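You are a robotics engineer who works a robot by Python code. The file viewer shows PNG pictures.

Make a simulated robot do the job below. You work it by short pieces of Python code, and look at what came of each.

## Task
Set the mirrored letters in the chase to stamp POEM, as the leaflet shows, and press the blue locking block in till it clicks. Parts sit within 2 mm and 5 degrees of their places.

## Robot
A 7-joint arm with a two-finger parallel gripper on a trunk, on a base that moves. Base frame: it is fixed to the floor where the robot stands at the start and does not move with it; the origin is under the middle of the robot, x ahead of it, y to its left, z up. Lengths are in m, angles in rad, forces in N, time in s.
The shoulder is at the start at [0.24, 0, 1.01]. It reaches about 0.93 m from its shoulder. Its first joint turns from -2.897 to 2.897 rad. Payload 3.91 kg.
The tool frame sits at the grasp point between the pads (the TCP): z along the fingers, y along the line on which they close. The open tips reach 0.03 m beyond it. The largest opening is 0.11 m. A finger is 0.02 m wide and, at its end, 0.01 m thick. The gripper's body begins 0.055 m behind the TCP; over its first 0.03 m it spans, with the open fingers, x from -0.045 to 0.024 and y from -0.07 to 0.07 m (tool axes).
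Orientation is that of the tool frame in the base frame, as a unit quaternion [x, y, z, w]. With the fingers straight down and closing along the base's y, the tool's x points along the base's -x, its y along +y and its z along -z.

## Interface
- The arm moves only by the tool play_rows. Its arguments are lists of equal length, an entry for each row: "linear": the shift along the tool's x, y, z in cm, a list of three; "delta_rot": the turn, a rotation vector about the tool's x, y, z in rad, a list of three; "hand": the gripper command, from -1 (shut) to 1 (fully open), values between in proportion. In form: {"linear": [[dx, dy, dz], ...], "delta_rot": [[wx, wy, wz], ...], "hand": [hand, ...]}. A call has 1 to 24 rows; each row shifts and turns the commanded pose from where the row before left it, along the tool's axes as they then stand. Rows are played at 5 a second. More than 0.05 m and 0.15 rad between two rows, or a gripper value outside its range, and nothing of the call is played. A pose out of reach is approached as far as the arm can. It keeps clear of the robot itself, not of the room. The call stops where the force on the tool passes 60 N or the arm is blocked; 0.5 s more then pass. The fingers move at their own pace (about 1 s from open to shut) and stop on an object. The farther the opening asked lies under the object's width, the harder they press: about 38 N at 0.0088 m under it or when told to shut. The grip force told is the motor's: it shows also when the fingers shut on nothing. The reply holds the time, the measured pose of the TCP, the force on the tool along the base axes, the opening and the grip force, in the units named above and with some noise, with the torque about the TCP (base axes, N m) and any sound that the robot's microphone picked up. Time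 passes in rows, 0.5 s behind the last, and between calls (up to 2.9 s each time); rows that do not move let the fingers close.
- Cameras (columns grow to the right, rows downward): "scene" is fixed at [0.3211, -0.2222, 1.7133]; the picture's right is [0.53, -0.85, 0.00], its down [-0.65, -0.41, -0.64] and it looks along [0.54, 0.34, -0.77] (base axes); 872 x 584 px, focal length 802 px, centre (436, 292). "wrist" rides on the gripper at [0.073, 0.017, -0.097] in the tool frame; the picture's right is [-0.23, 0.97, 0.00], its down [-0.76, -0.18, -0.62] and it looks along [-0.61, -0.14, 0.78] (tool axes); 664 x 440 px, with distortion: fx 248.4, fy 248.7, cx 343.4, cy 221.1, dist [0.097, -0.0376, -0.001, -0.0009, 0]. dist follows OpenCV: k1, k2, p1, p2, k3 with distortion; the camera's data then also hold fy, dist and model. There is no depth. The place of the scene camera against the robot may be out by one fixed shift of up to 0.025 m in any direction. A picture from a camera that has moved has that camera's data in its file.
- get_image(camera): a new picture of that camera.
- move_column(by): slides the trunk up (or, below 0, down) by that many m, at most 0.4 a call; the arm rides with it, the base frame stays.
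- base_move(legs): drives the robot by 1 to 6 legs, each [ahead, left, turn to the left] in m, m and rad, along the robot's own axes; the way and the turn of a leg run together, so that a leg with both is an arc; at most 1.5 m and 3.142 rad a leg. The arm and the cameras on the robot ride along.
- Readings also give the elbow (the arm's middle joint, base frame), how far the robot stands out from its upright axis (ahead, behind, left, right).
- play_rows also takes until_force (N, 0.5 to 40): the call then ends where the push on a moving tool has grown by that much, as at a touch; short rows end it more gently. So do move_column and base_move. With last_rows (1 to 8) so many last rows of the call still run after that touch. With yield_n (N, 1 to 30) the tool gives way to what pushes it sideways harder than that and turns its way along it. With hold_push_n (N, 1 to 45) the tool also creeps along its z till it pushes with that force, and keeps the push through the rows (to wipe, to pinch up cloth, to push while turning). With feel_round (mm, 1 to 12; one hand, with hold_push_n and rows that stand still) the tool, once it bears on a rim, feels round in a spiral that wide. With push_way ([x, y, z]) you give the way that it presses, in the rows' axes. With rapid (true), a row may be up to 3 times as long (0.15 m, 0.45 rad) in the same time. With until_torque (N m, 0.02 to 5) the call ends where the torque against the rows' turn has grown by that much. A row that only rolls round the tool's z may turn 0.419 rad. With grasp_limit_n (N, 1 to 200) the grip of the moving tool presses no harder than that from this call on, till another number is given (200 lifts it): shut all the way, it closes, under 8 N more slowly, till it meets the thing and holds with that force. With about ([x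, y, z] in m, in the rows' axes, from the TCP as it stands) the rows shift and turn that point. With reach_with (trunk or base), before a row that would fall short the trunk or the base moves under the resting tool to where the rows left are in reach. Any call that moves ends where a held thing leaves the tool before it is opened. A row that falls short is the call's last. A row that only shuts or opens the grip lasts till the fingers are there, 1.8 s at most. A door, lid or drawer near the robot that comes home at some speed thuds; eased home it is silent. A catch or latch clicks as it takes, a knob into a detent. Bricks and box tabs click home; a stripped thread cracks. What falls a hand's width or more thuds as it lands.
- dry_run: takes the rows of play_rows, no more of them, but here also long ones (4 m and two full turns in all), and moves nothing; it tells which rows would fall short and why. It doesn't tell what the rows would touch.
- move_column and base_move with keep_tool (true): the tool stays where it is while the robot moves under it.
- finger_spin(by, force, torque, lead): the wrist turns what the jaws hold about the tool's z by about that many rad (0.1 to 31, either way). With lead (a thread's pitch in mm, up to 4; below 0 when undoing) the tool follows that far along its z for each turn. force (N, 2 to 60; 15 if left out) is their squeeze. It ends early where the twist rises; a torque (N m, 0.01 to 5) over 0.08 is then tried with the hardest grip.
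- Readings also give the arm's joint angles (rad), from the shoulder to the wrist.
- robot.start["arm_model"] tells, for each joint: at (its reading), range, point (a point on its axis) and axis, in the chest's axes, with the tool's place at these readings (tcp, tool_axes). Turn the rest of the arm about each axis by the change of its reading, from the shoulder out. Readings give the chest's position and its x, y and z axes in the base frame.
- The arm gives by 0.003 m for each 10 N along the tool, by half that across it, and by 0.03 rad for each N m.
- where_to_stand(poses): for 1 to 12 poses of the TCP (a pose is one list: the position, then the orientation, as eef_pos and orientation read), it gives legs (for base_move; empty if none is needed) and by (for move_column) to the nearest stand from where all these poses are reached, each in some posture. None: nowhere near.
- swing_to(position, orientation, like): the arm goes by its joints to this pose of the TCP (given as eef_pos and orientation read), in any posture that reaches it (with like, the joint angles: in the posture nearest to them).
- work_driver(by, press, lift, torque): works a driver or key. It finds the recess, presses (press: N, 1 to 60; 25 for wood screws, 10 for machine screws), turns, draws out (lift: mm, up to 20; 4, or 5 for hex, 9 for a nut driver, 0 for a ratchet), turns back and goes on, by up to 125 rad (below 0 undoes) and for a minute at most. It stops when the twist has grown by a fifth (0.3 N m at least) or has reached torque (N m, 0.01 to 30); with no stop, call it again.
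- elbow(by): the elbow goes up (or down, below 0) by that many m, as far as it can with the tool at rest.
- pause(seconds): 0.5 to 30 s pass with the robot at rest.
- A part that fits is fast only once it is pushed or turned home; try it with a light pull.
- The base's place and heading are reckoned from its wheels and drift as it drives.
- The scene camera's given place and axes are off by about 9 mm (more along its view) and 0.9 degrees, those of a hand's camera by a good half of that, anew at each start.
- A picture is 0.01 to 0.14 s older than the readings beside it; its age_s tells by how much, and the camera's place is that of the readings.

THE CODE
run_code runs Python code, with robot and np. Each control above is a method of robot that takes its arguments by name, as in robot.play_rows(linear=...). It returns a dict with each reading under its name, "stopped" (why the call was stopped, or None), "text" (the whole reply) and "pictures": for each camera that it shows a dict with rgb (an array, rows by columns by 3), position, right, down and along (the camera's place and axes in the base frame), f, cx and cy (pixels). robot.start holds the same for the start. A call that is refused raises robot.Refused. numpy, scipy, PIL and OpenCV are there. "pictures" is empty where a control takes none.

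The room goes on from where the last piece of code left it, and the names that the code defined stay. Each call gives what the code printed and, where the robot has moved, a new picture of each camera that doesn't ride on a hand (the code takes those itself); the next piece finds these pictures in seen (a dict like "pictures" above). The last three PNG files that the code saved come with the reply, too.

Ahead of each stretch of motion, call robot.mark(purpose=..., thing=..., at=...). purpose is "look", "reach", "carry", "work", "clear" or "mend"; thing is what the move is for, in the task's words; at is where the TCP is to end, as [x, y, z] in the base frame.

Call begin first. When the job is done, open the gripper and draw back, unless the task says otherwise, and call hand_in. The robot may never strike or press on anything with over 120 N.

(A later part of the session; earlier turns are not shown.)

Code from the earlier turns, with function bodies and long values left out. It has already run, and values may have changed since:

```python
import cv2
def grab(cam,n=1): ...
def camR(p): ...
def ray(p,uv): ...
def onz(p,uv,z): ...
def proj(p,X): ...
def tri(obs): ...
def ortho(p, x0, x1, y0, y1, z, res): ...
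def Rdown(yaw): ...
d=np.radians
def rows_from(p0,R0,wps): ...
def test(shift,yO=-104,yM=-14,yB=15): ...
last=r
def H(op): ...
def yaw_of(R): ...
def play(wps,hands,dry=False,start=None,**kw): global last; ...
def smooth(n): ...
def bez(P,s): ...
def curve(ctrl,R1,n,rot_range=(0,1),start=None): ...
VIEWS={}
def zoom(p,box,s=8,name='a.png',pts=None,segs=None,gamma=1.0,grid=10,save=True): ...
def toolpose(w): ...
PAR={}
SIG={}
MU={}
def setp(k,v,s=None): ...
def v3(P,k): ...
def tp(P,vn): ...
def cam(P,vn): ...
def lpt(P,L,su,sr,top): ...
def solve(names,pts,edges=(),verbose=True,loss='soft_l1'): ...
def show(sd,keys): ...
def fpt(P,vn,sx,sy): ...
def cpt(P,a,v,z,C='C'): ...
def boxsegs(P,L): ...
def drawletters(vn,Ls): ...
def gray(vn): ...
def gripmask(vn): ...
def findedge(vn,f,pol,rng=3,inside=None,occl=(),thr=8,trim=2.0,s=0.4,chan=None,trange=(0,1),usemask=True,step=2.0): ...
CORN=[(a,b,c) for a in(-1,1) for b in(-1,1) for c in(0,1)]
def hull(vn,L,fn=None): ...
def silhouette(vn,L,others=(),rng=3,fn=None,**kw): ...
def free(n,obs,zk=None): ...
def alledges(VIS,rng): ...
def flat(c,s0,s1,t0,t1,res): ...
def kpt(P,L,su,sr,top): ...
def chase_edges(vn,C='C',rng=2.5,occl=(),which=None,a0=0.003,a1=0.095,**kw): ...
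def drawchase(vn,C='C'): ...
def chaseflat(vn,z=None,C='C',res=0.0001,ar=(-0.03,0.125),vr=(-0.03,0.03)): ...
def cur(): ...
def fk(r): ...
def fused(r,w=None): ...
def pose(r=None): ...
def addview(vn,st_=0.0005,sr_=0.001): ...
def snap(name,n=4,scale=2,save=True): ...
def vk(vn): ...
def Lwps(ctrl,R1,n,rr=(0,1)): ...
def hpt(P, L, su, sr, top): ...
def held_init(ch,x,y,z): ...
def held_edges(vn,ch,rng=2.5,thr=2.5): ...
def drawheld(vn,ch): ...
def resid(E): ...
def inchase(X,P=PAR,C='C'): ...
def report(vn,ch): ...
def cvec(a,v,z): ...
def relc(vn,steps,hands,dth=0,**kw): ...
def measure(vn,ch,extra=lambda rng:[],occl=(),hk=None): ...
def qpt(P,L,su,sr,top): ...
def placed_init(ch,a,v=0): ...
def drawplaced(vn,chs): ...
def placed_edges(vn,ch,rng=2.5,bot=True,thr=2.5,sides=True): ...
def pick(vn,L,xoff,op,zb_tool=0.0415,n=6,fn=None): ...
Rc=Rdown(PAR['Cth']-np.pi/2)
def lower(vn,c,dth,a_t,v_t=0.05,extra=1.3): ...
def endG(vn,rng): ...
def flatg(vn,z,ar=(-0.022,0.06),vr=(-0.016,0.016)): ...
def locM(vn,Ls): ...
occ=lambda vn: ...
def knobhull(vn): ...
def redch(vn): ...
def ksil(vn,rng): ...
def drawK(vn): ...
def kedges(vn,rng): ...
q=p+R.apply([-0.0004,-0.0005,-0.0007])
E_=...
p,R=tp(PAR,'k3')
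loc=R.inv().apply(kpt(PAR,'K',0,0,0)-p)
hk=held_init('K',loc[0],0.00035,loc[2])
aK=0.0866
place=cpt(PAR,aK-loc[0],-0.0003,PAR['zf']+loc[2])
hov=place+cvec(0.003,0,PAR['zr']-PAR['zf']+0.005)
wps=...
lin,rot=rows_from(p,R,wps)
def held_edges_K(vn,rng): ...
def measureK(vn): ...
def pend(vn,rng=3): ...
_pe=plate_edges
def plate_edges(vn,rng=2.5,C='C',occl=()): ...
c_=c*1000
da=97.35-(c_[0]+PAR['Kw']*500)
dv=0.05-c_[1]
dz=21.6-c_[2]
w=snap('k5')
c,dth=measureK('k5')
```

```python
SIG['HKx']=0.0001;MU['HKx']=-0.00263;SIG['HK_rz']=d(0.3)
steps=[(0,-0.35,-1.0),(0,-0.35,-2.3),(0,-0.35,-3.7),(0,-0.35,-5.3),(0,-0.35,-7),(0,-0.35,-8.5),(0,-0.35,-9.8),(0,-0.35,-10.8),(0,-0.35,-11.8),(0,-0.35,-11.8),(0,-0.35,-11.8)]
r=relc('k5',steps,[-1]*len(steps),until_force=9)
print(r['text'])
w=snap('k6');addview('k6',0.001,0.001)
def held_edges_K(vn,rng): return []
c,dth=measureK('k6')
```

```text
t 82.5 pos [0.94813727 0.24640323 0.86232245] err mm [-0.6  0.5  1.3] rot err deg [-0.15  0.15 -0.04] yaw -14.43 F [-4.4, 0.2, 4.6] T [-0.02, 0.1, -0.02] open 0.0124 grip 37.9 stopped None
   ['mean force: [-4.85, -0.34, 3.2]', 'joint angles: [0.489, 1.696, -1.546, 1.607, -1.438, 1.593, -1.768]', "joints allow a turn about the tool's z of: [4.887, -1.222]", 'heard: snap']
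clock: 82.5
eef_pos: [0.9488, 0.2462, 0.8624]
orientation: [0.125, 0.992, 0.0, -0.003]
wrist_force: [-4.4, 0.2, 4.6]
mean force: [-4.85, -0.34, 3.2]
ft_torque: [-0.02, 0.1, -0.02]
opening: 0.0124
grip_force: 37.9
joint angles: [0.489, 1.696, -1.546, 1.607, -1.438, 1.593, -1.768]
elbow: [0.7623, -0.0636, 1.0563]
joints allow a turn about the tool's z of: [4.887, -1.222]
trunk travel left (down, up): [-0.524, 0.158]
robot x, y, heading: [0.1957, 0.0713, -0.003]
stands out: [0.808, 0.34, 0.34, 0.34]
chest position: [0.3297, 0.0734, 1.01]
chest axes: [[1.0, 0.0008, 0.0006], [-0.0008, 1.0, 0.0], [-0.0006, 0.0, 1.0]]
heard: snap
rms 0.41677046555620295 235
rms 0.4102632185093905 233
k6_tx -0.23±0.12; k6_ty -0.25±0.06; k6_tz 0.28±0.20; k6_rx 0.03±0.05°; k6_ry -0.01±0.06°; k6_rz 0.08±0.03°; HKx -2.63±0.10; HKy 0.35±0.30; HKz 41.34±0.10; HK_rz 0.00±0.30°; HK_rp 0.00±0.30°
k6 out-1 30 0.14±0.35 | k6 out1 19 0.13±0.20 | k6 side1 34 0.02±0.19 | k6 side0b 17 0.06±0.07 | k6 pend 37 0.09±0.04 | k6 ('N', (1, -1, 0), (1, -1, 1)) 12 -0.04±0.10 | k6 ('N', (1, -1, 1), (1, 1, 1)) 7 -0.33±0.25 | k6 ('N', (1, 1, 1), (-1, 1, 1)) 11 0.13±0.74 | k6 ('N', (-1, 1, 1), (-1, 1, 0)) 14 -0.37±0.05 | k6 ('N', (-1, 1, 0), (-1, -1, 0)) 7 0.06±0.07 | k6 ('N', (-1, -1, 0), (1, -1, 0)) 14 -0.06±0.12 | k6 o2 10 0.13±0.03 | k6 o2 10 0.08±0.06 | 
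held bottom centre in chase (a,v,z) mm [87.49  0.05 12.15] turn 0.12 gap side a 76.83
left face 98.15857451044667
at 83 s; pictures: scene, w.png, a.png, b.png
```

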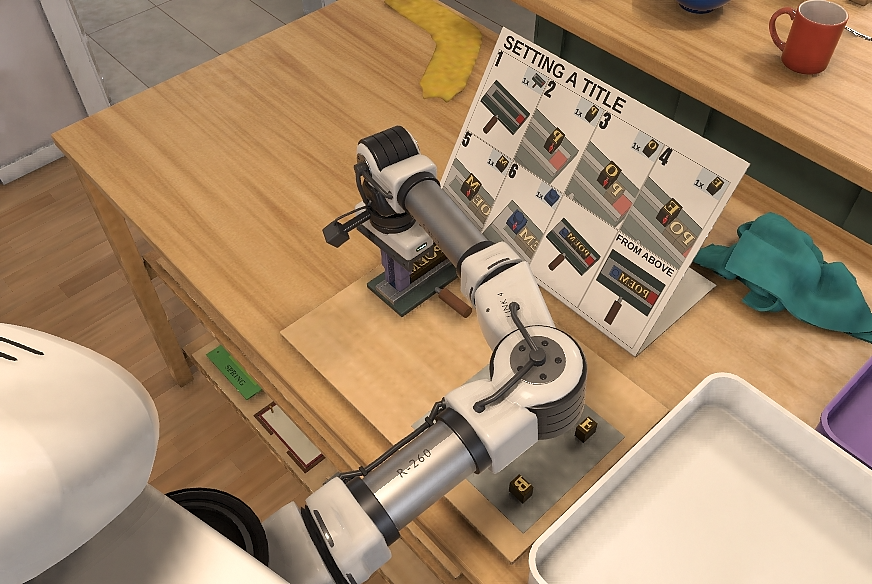

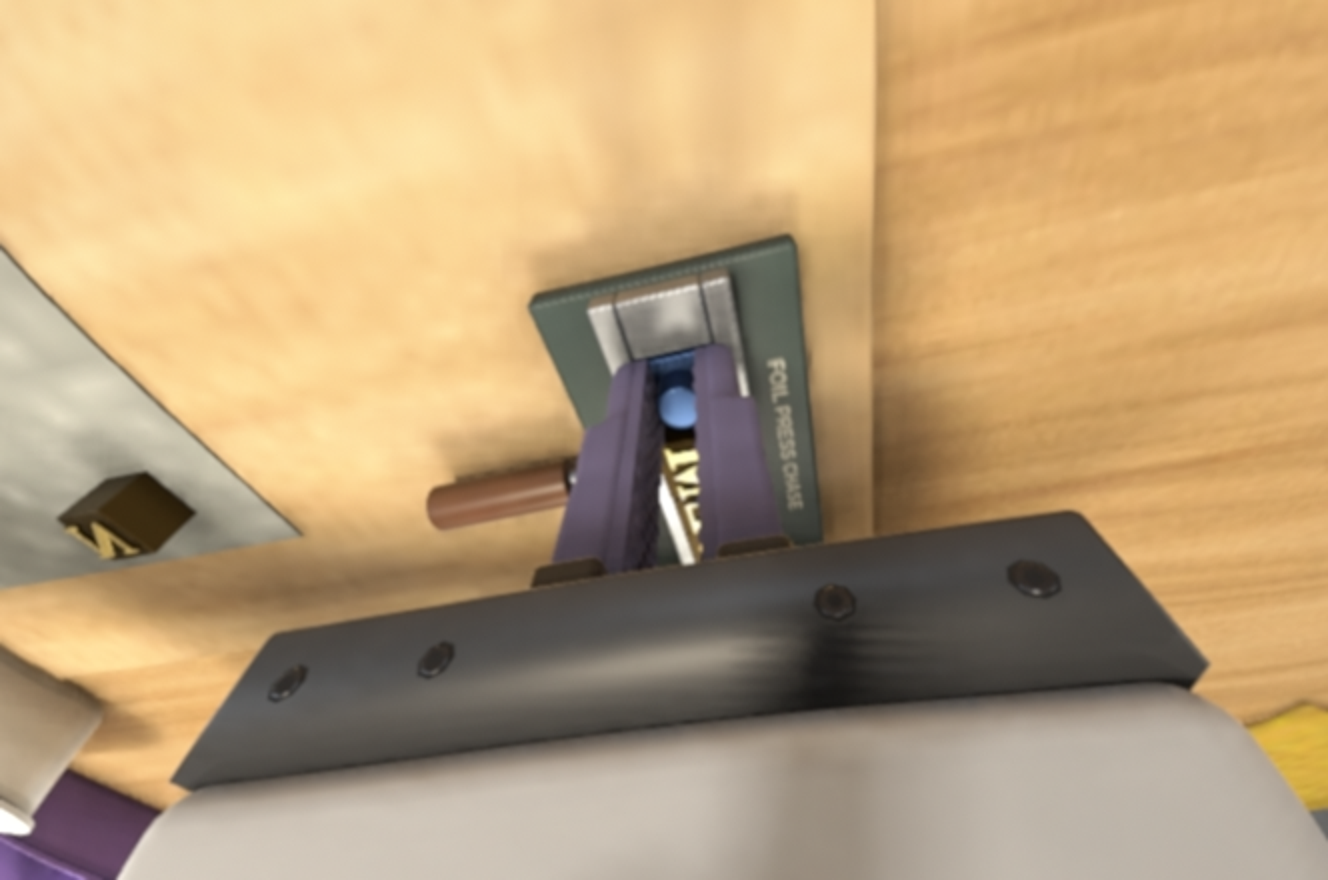

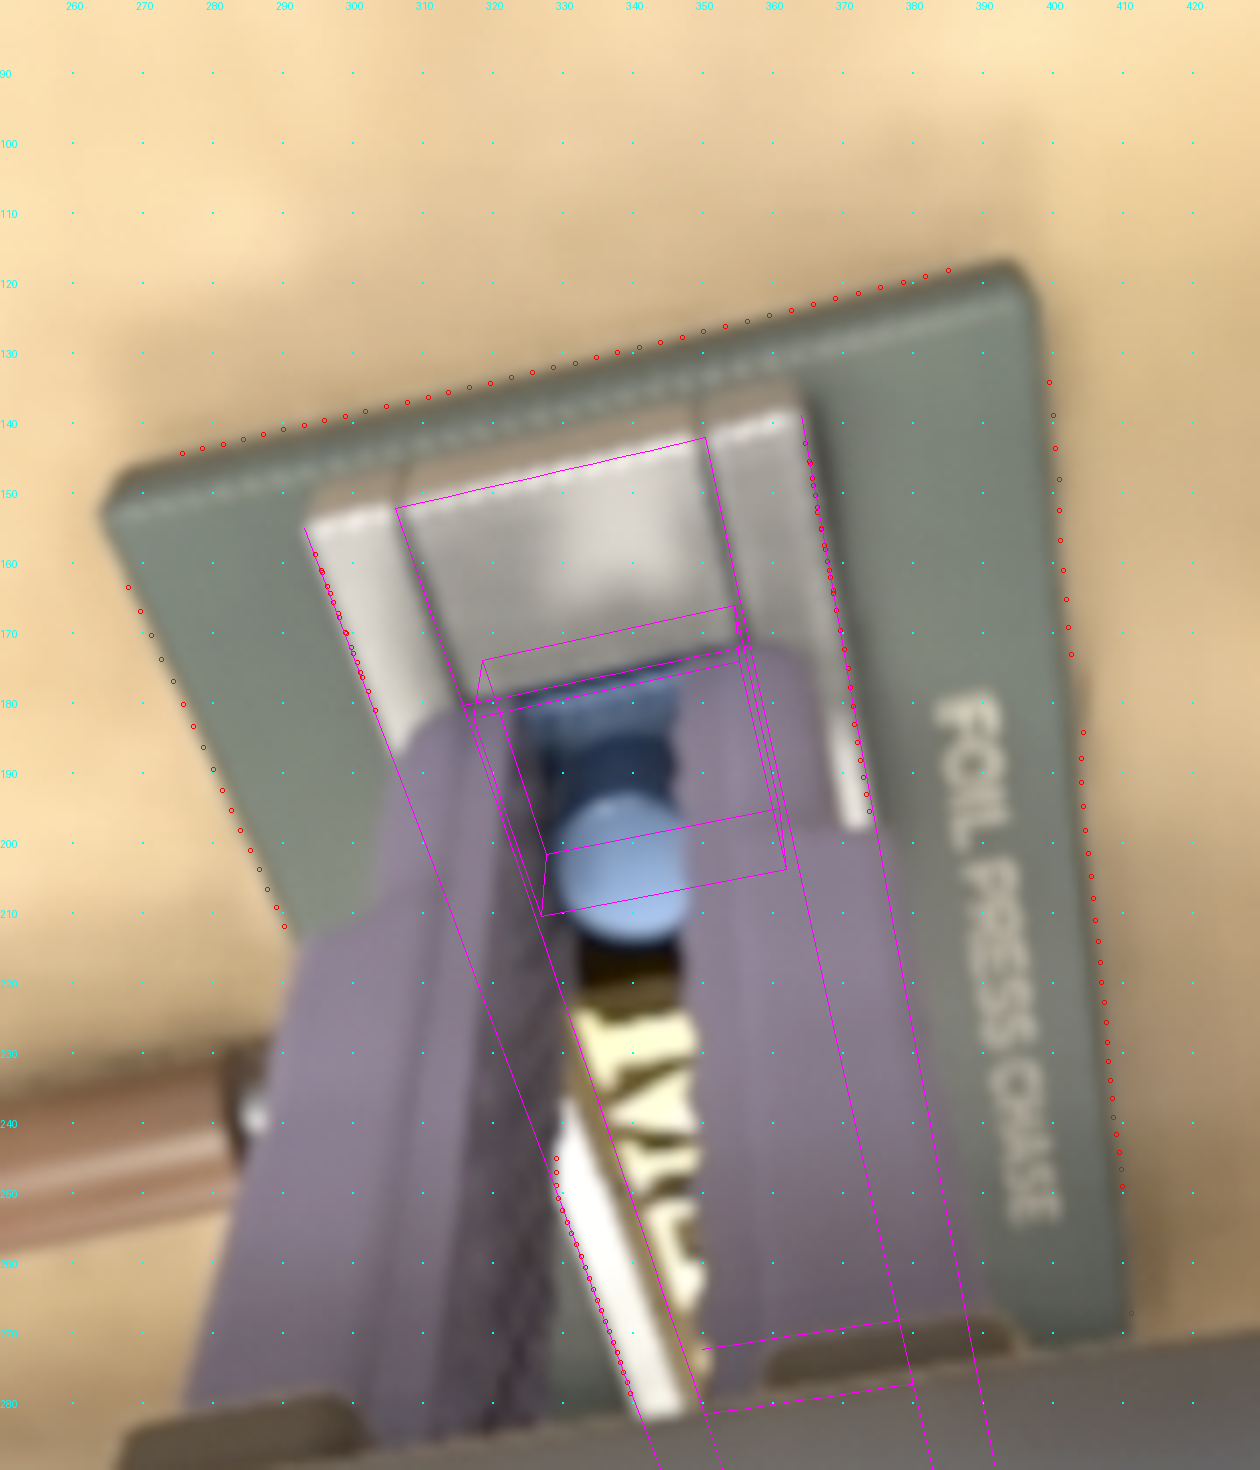

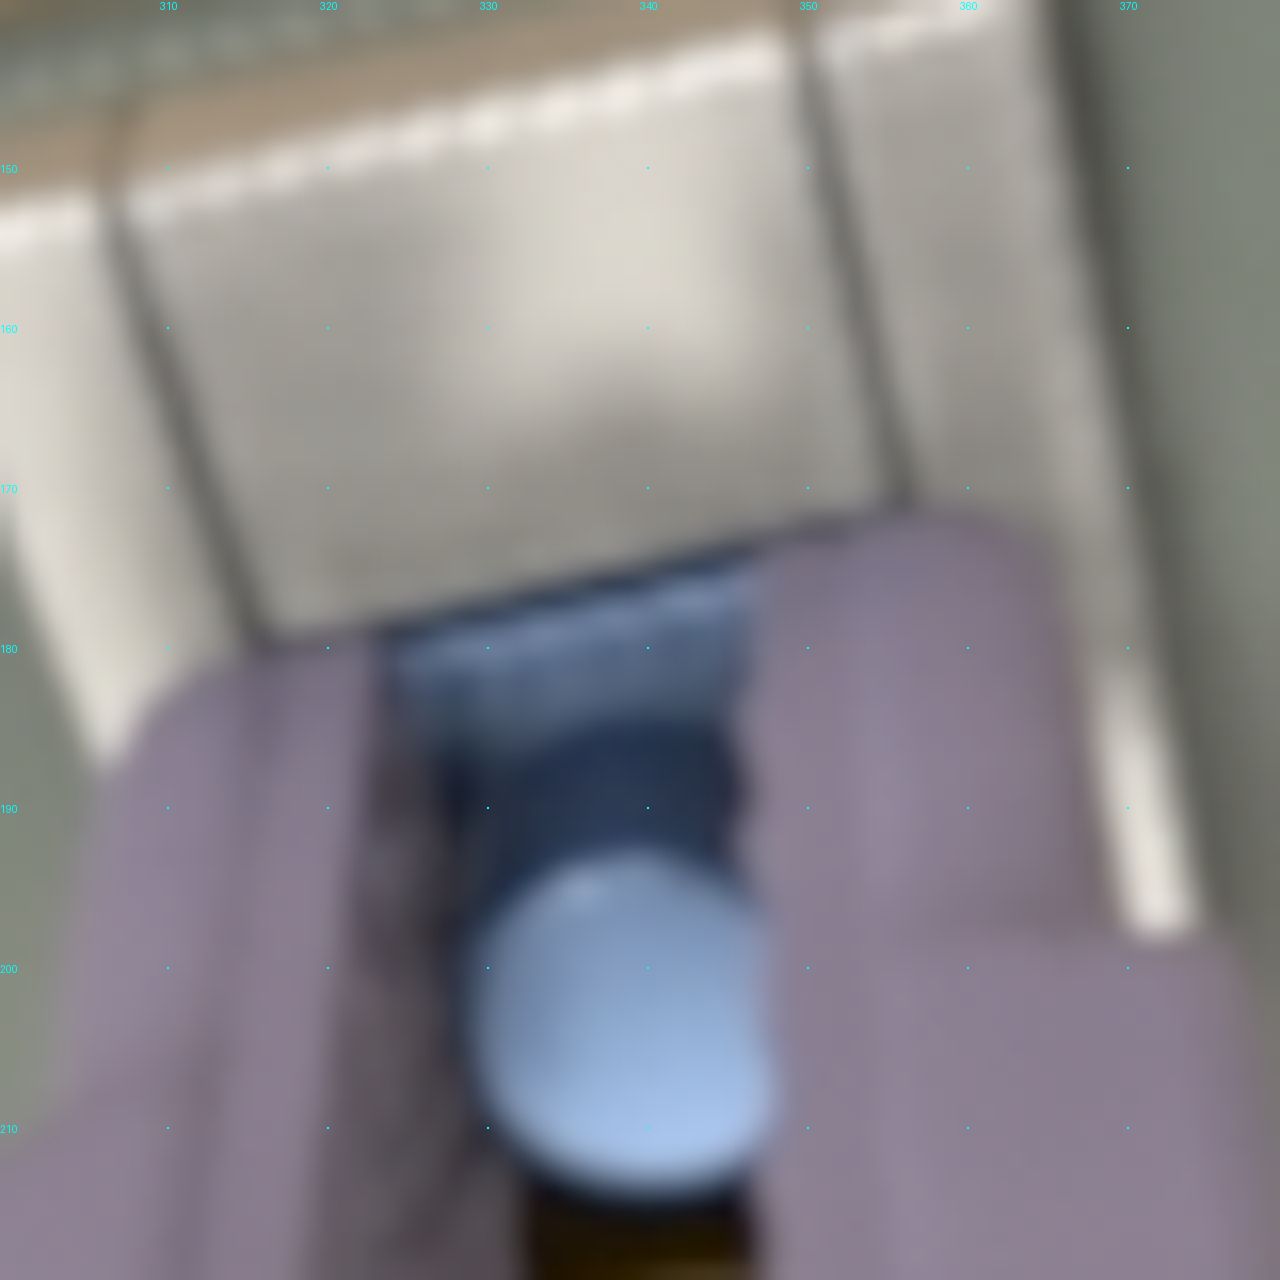

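```python
p,R=tp(PAR,'k6')
robot.mark(purpose='work',thing='blue locking block',at=[float(x) for x in p])
r=relc('k6',[(0.7,0,-1.2),(0.7,0,-2.6),(0.7,0,-2.6),(0.7,0,-2.6)],[-1]*4,until_force=20)
w=snap('k7',save=False);addview('k7',0.001,0.001);c,dth=measureK('k7')
Fz=r['mean force'][2] if 'mean force' in r else r['wrist_force'][2];print(Fz)
```

```text
t 83.5 pos [0.94840069 0.24604414 0.86211678] err mm [ 1.2 -0.3  2.1] rot err deg [-0.1  -0.14 -0.16] yaw -14.51 F [-2.5, -1.5, 9.9] T [-0.07, 0.11, -0.02] open 0.0124 grip 37.7 stopped None
   ['mean force: [-3.18, -1.53, 9.64]', 'joint angles: [0.489, 1.696, -1.548, 1.607, -1.442, 1.592, -1.766]', "joints allow a turn about the tool's z of: [4.887, -1.222]"]
rms 0.43187247977383775 236
rms 0.42082828312919235 231
k7_tx -0.58±0.12; k7_ty 0.15±0.06; k7_tz 0.40±0.20; k7_rx 0.03±0.05°; k7_ry -0.00±0.06°; k7_rz 0.11±0.03°; HKx -2.63±0.10; HKy 0.35±0.30; HKz 41.34±0.10; HK_rz 0.00±0.30°; HK_rp 0.00±0.30°
k7 out-1 30 0.12±0.34 | k7 out1 19 0.16±0.19 | k7 side1 34 -0.01±0.27 | k7 side0b 17 0.08±0.06 | k7 pend 37 0.10±0.04 | k7 ('N', (1, -1, 0), (1, -1, 1)) 12 -0.07±0.06 | k7 ('N', (1, -1, 1), (1, 1, 1)) 7 -0.34±0.25 | k7 ('N', (1, 1, 1), (-1, 1, 1)) 10 0.07±0.72 | k7 ('N', (-1, 1, 1), (-1, 1, 0)) 13 -0.39±0.04 | k7 ('N', (-1, 1, 0), (-1, -1, 0)) 7 0.02±0.06 | k7 ('N', (-1, -1, 0), (1, -1, 0)) 14 -0.06±0.08 | k7 o2 10 0.16±0.03 | k7 o2 10 0.10±0.09 | 
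held bottom centre in chase (a,v,z) mm [87.47  0.03 12.07] turn 0.08 gap side a 76.8
left face 98.1327527542356
9.64
at 84 s; pictures: scene, a.png, b.png
```

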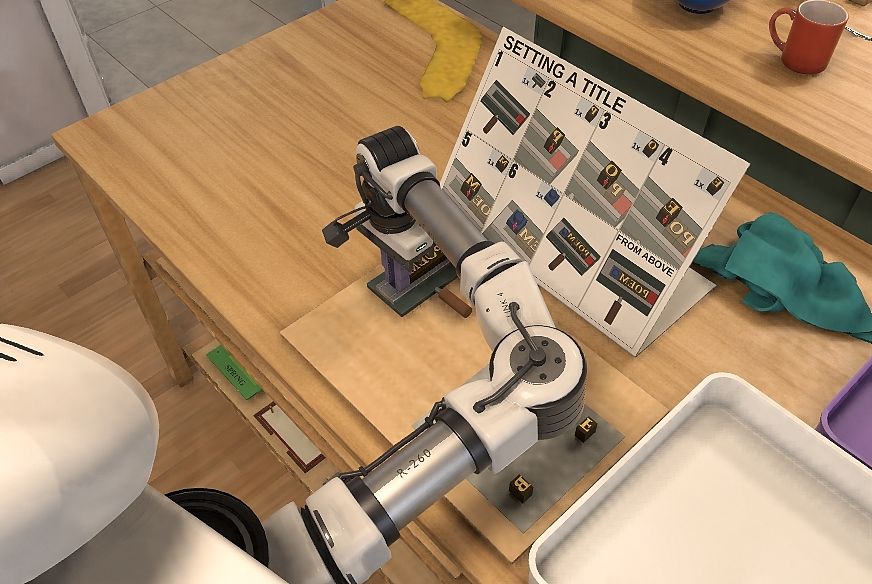

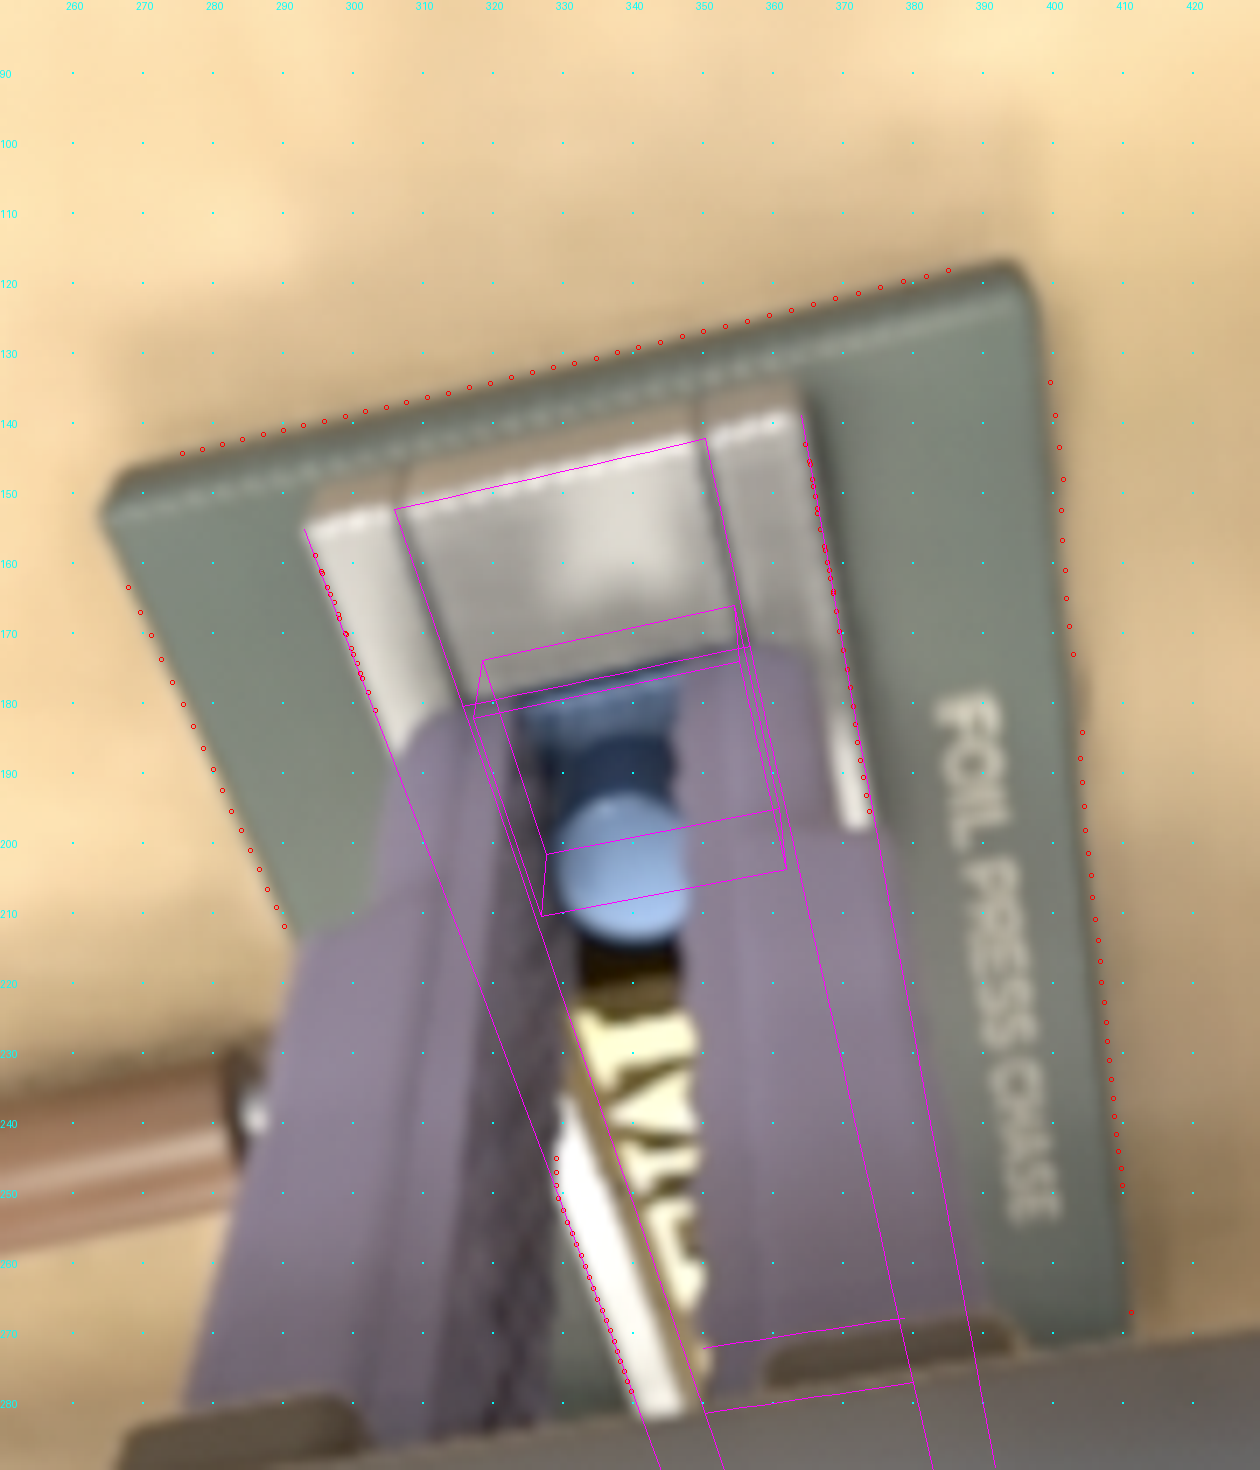

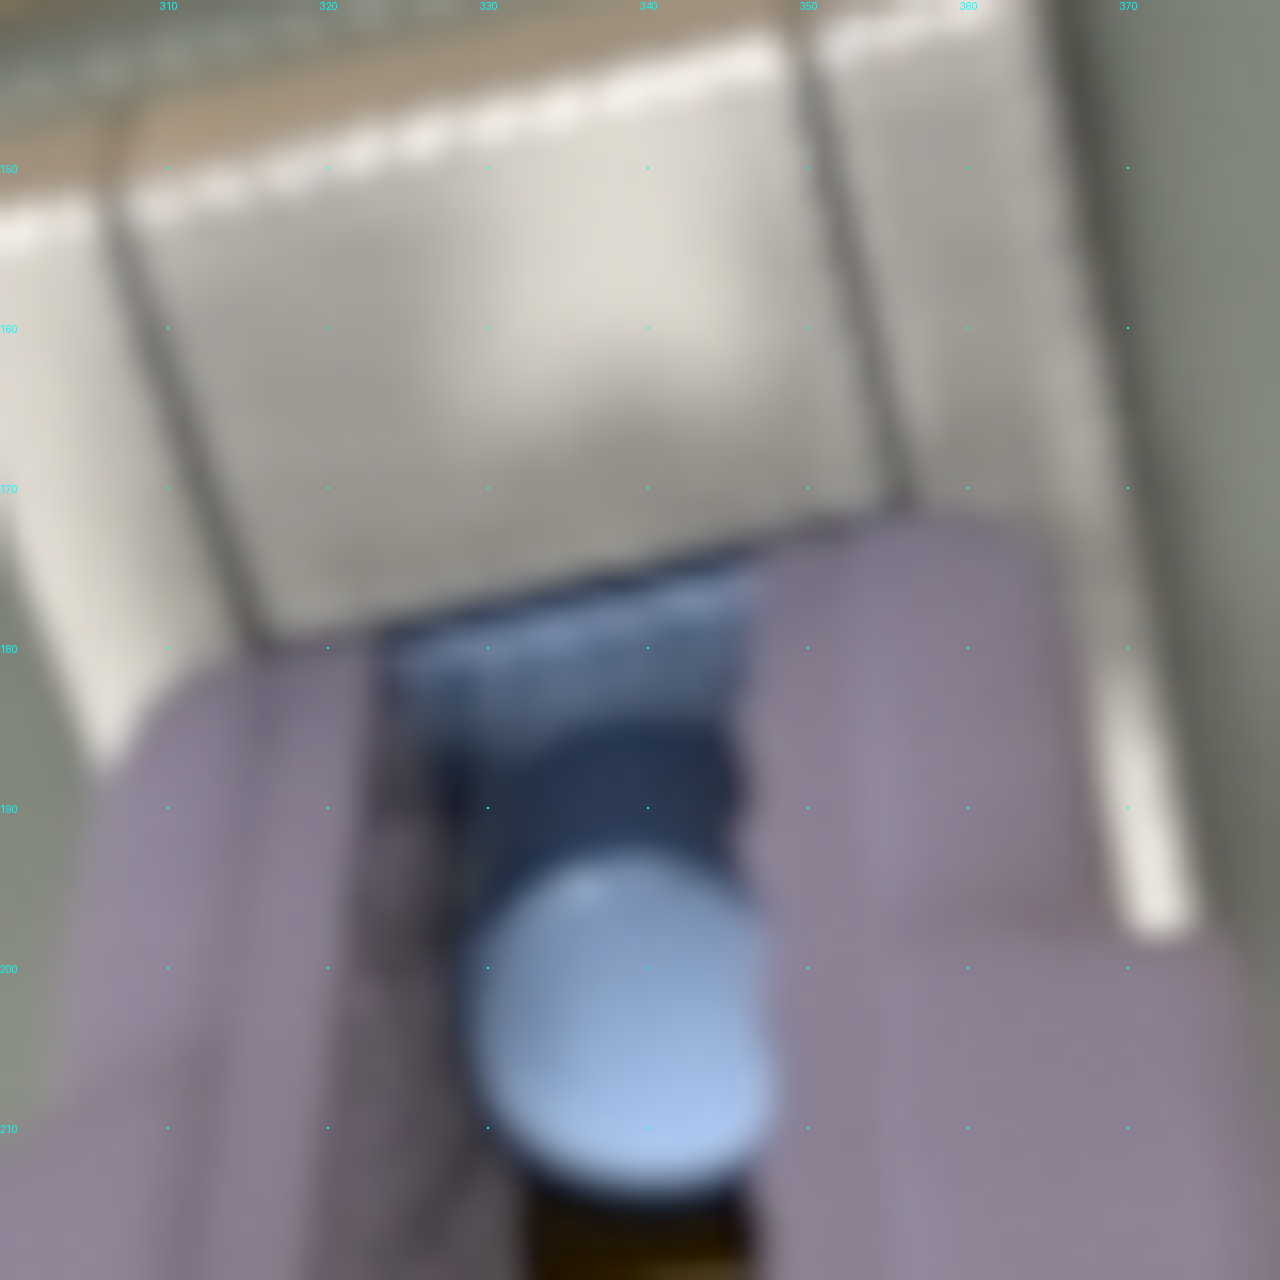

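```python
r=relc('k7',[(0.2,0,1.6),(0.3,0,3.2),(0.3,0,4.3),(0.3,0,5.1),(0.3,0,5.1),(0.3,0,5.1),(0.3,0,5.1)],[-1]*7,until_force=14)
w=snap('k8',save=False);addview('k8',0.001,0.001);c,dth=measureK('k8')
print(np.abs(VIEWS['k8']['rgb'][150:240,300:380].astype(int)-VIEWS['k7']['rgb'][150:240,300:380]).mean())
```

```text
t 85.1 pos [0.94829301 0.24629688 0.86211492] err mm [ 0.8  0.  -5.5] rot err deg [ 0.08 -0.02  0.02] yaw -14.37 F [0.1, 0.5, -0.2] T [-0.04, -0.03, -0.02] open 0.0124 grip 37.9 stopped None
   ['mean force: [0.45, 1.06, -0.21]', 'joint angles: [0.49, 1.698, -1.546, 1.613, -1.44, 1.592, -1.765]', "joints allow a turn about the tool's z of: [4.887, -1.222]"]
rms 0.4028603978441773 235
rms 0.3852793453681181 233
k8_tx -0.57±0.11; k8_ty -0.15±0.06; k8_tz 0.55±0.20; k8_rx 0.02±0.05°; k8_ry -0.01±0.06°; k8_rz 0.01±0.03°; HKx -2.63±0.10; HKy 0.35±0.30; HKz 41.34±0.10; HK_rz 0.00±0.30°; HK_rp 0.00±0.30°
k8 out-1 30 0.13±0.33 | k8 out1 19 0.14±0.21 | k8 side1 34 -0.05±0.24 | k8 side0b 17 0.05±0.06 | k8 pend 37 0.03±0.05 | k8 ('N', (1, -1, 0), (1, -1, 1)) 12 -0.09±0.06 | k8 ('N', (1, -1, 1), (1, 1, 1)) 7 -0.37±0.24 | k8 ('N', (1, 1, 1), (-1, 1, 1)) 11 0.05±0.68 | k8 ('N', (-1, 1, 1), (-1, 1, 0)) 14 -0.35±0.05 | k8 ('N', (-1, 1, 0), (-1, -1, 0)) 7 0.04±0.05 | k8 ('N', (-1, -1, 0), (1, -1, 0)) 14 -0.11±0.10 | k8 o2 10 0.11±0.03 | k8 o2 10 0.10±0.05 | 
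held bottom centre in chase (a,v,z) mm [87.55  0.05 12.22] turn 0.1 gap side a 76.89
left face 98.21692233932927
3.060046296296296
at 85 s; pictures: scene, a.png, b.png
```

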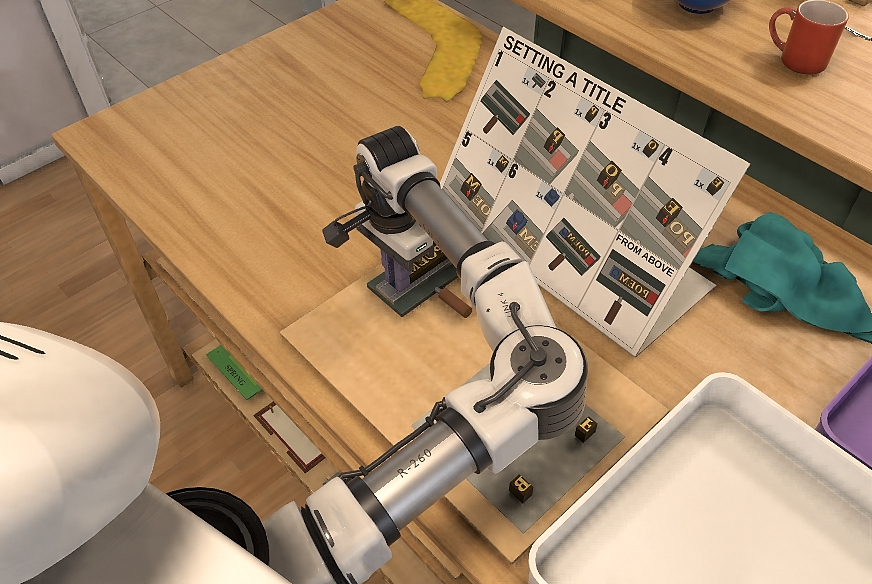

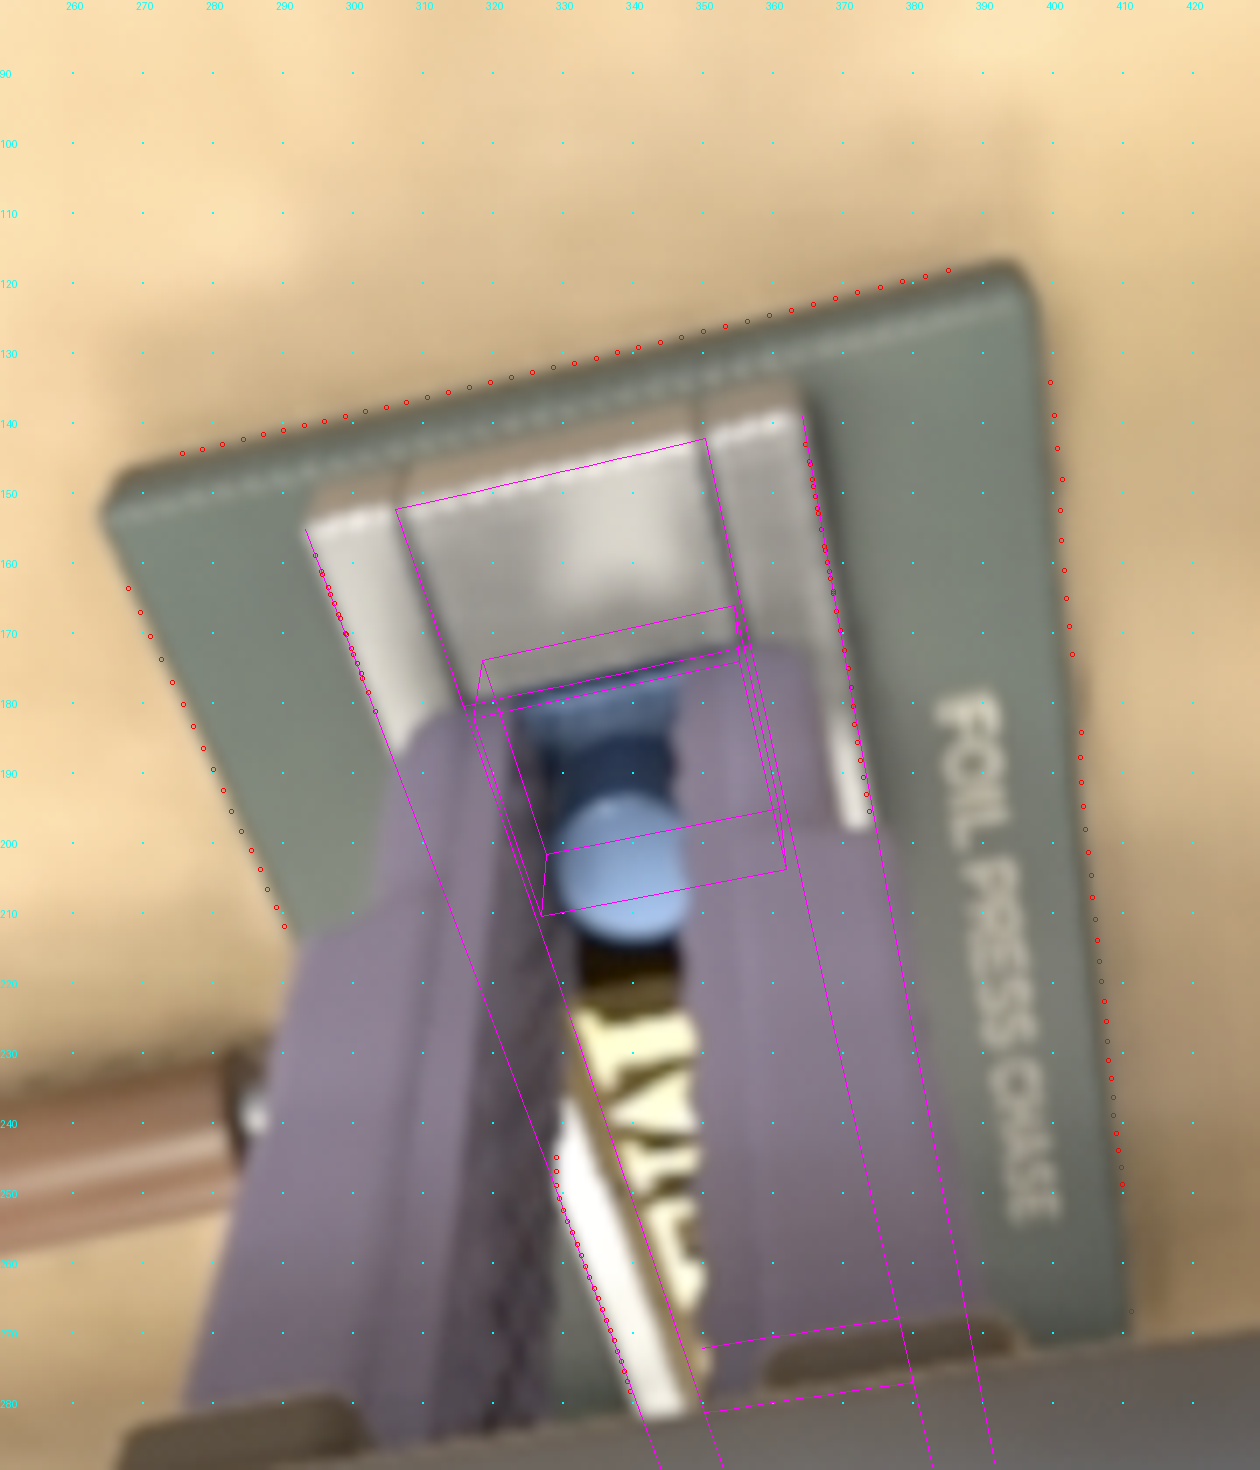

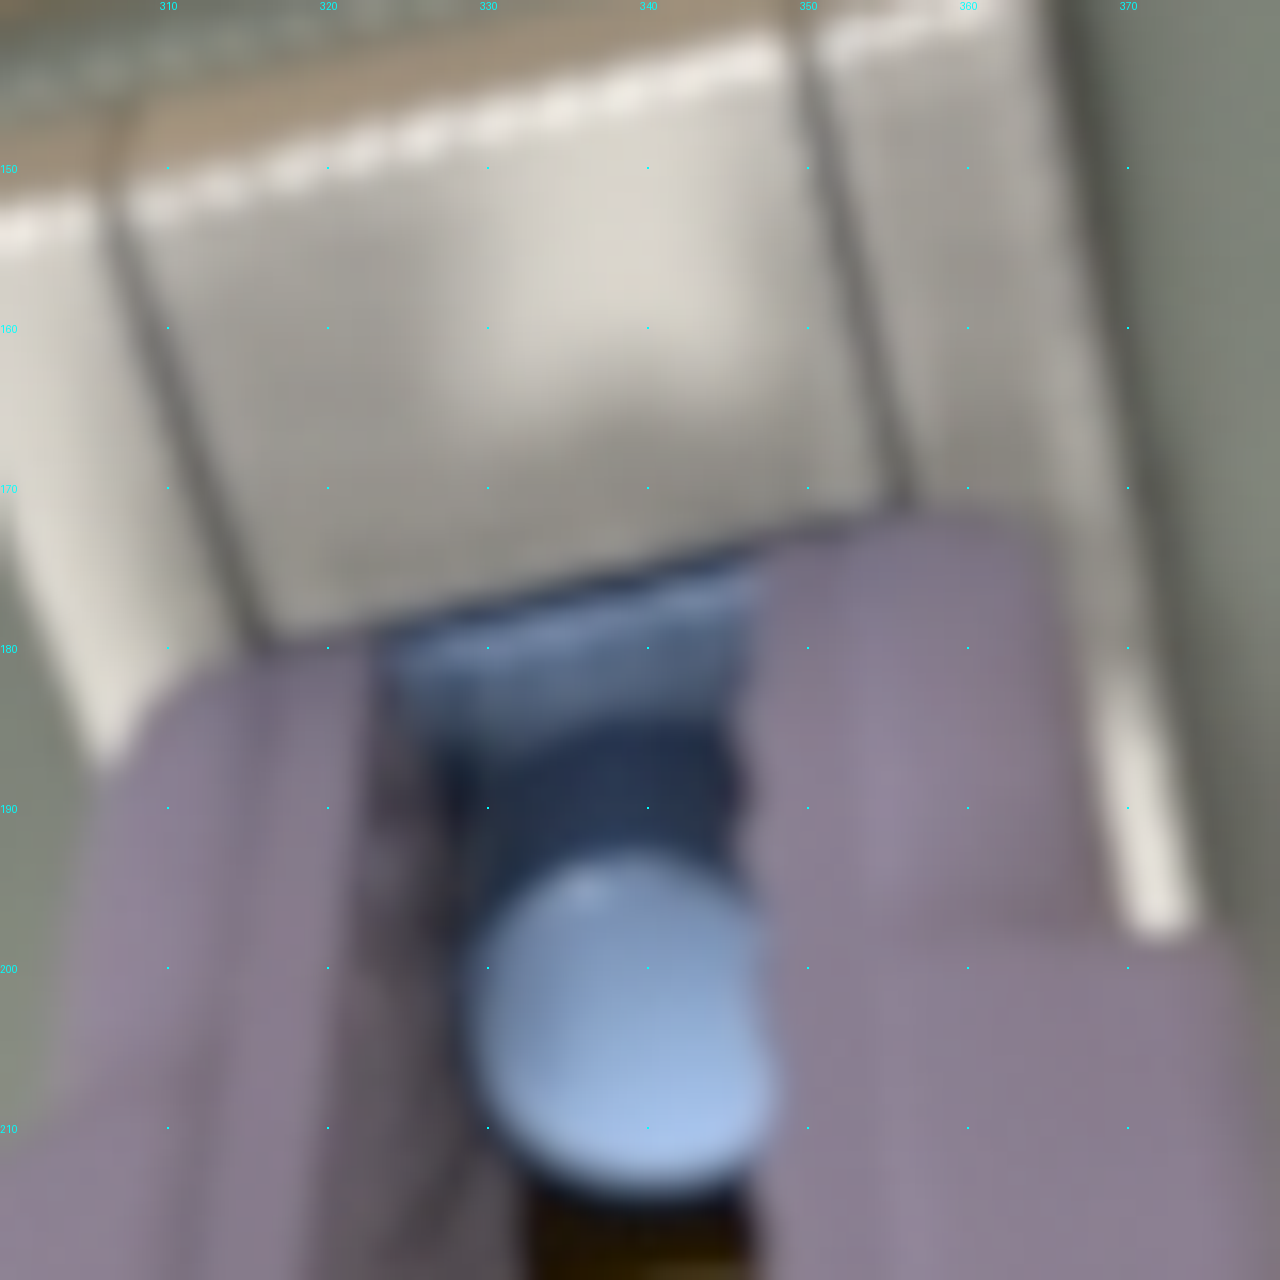

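```python
r=relc('k8',[(0,0,0.8),(0,0,1.6),(0,0,1.6),(0,0,1.6),(0,0,1.6)],[-1]*5,until_force=6)
w=snap('k9',save=False);addview('k9',0.001,0.001);c,dth=measureK('k9')
```

```text
t 86.3 pos [0.94859631 0.24573753 0.86199104] err mm [ 0.9 -0.4 -2.3] rot err deg [-0.05  0.06 -0.06] yaw -14.43 F [-1.4, 0.8, -6.2] T [-0.01, -0.04, -0.03] open 0.0124 grip 37.9 stopped None
   ['mean force: [-0.87, 0.38, -4.98]', 'joint angles: [0.492, 1.698, -1.546, 1.613, -1.44, 1.592, -1.765]', "joints allow a turn about the tool's z of: [4.887, -1.222]"]
rms 0.4376790511437749 239
rms 0.4082097116685554 235
k9_tx -0.79±0.11; k9_ty 0.42±0.06; k9_tz 0.60±0.20; k9_rx 0.02±0.05°; k9_ry -0.00±0.06°; k9_rz 0.05±0.03°; HKx -2.63±0.10; HKy 0.35±0.30; HKz 41.34±0.10; HK_rz 0.00±0.30°; HK_rp 0.00±0.30°
k9 out-1 30 0.13±0.34 | k9 out1 19 0.15±0.19 | k9 side1 36 -0.02±0.24 | k9 side0b 17 0.08±0.06 | k9 pend 37 0.07±0.04 | k9 ('N', (1, -1, 0), (1, -1, 1)) 12 -0.08±0.05 | k9 ('N', (1, -1, 1), (1, 1, 1)) 7 -0.32±0.20 | k9 ('N', (1, 1, 1), (-1, 1, 1)) 11 0.08±0.77 | k9 ('N', (-1, 1, 1), (-1, 1, 0)) 14 -0.38±0.06 | k9 ('N', (-1, 1, 0), (-1, -1, 0)) 7 0.04±0.04 | k9 ('N', (-1, -1, 0), (1, -1, 0)) 14 -0.11±0.10 | k9 o2 10 0.13±0.03 | k9 o2 10 0.11±0.06 | 
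held bottom centre in chase (a,v,z) mm [87.5   0.04 12.15] turn 0.09 gap side a 76.84
left face 98.16840006682574
at 86 s; pictures: scene, a.png, b.png
```

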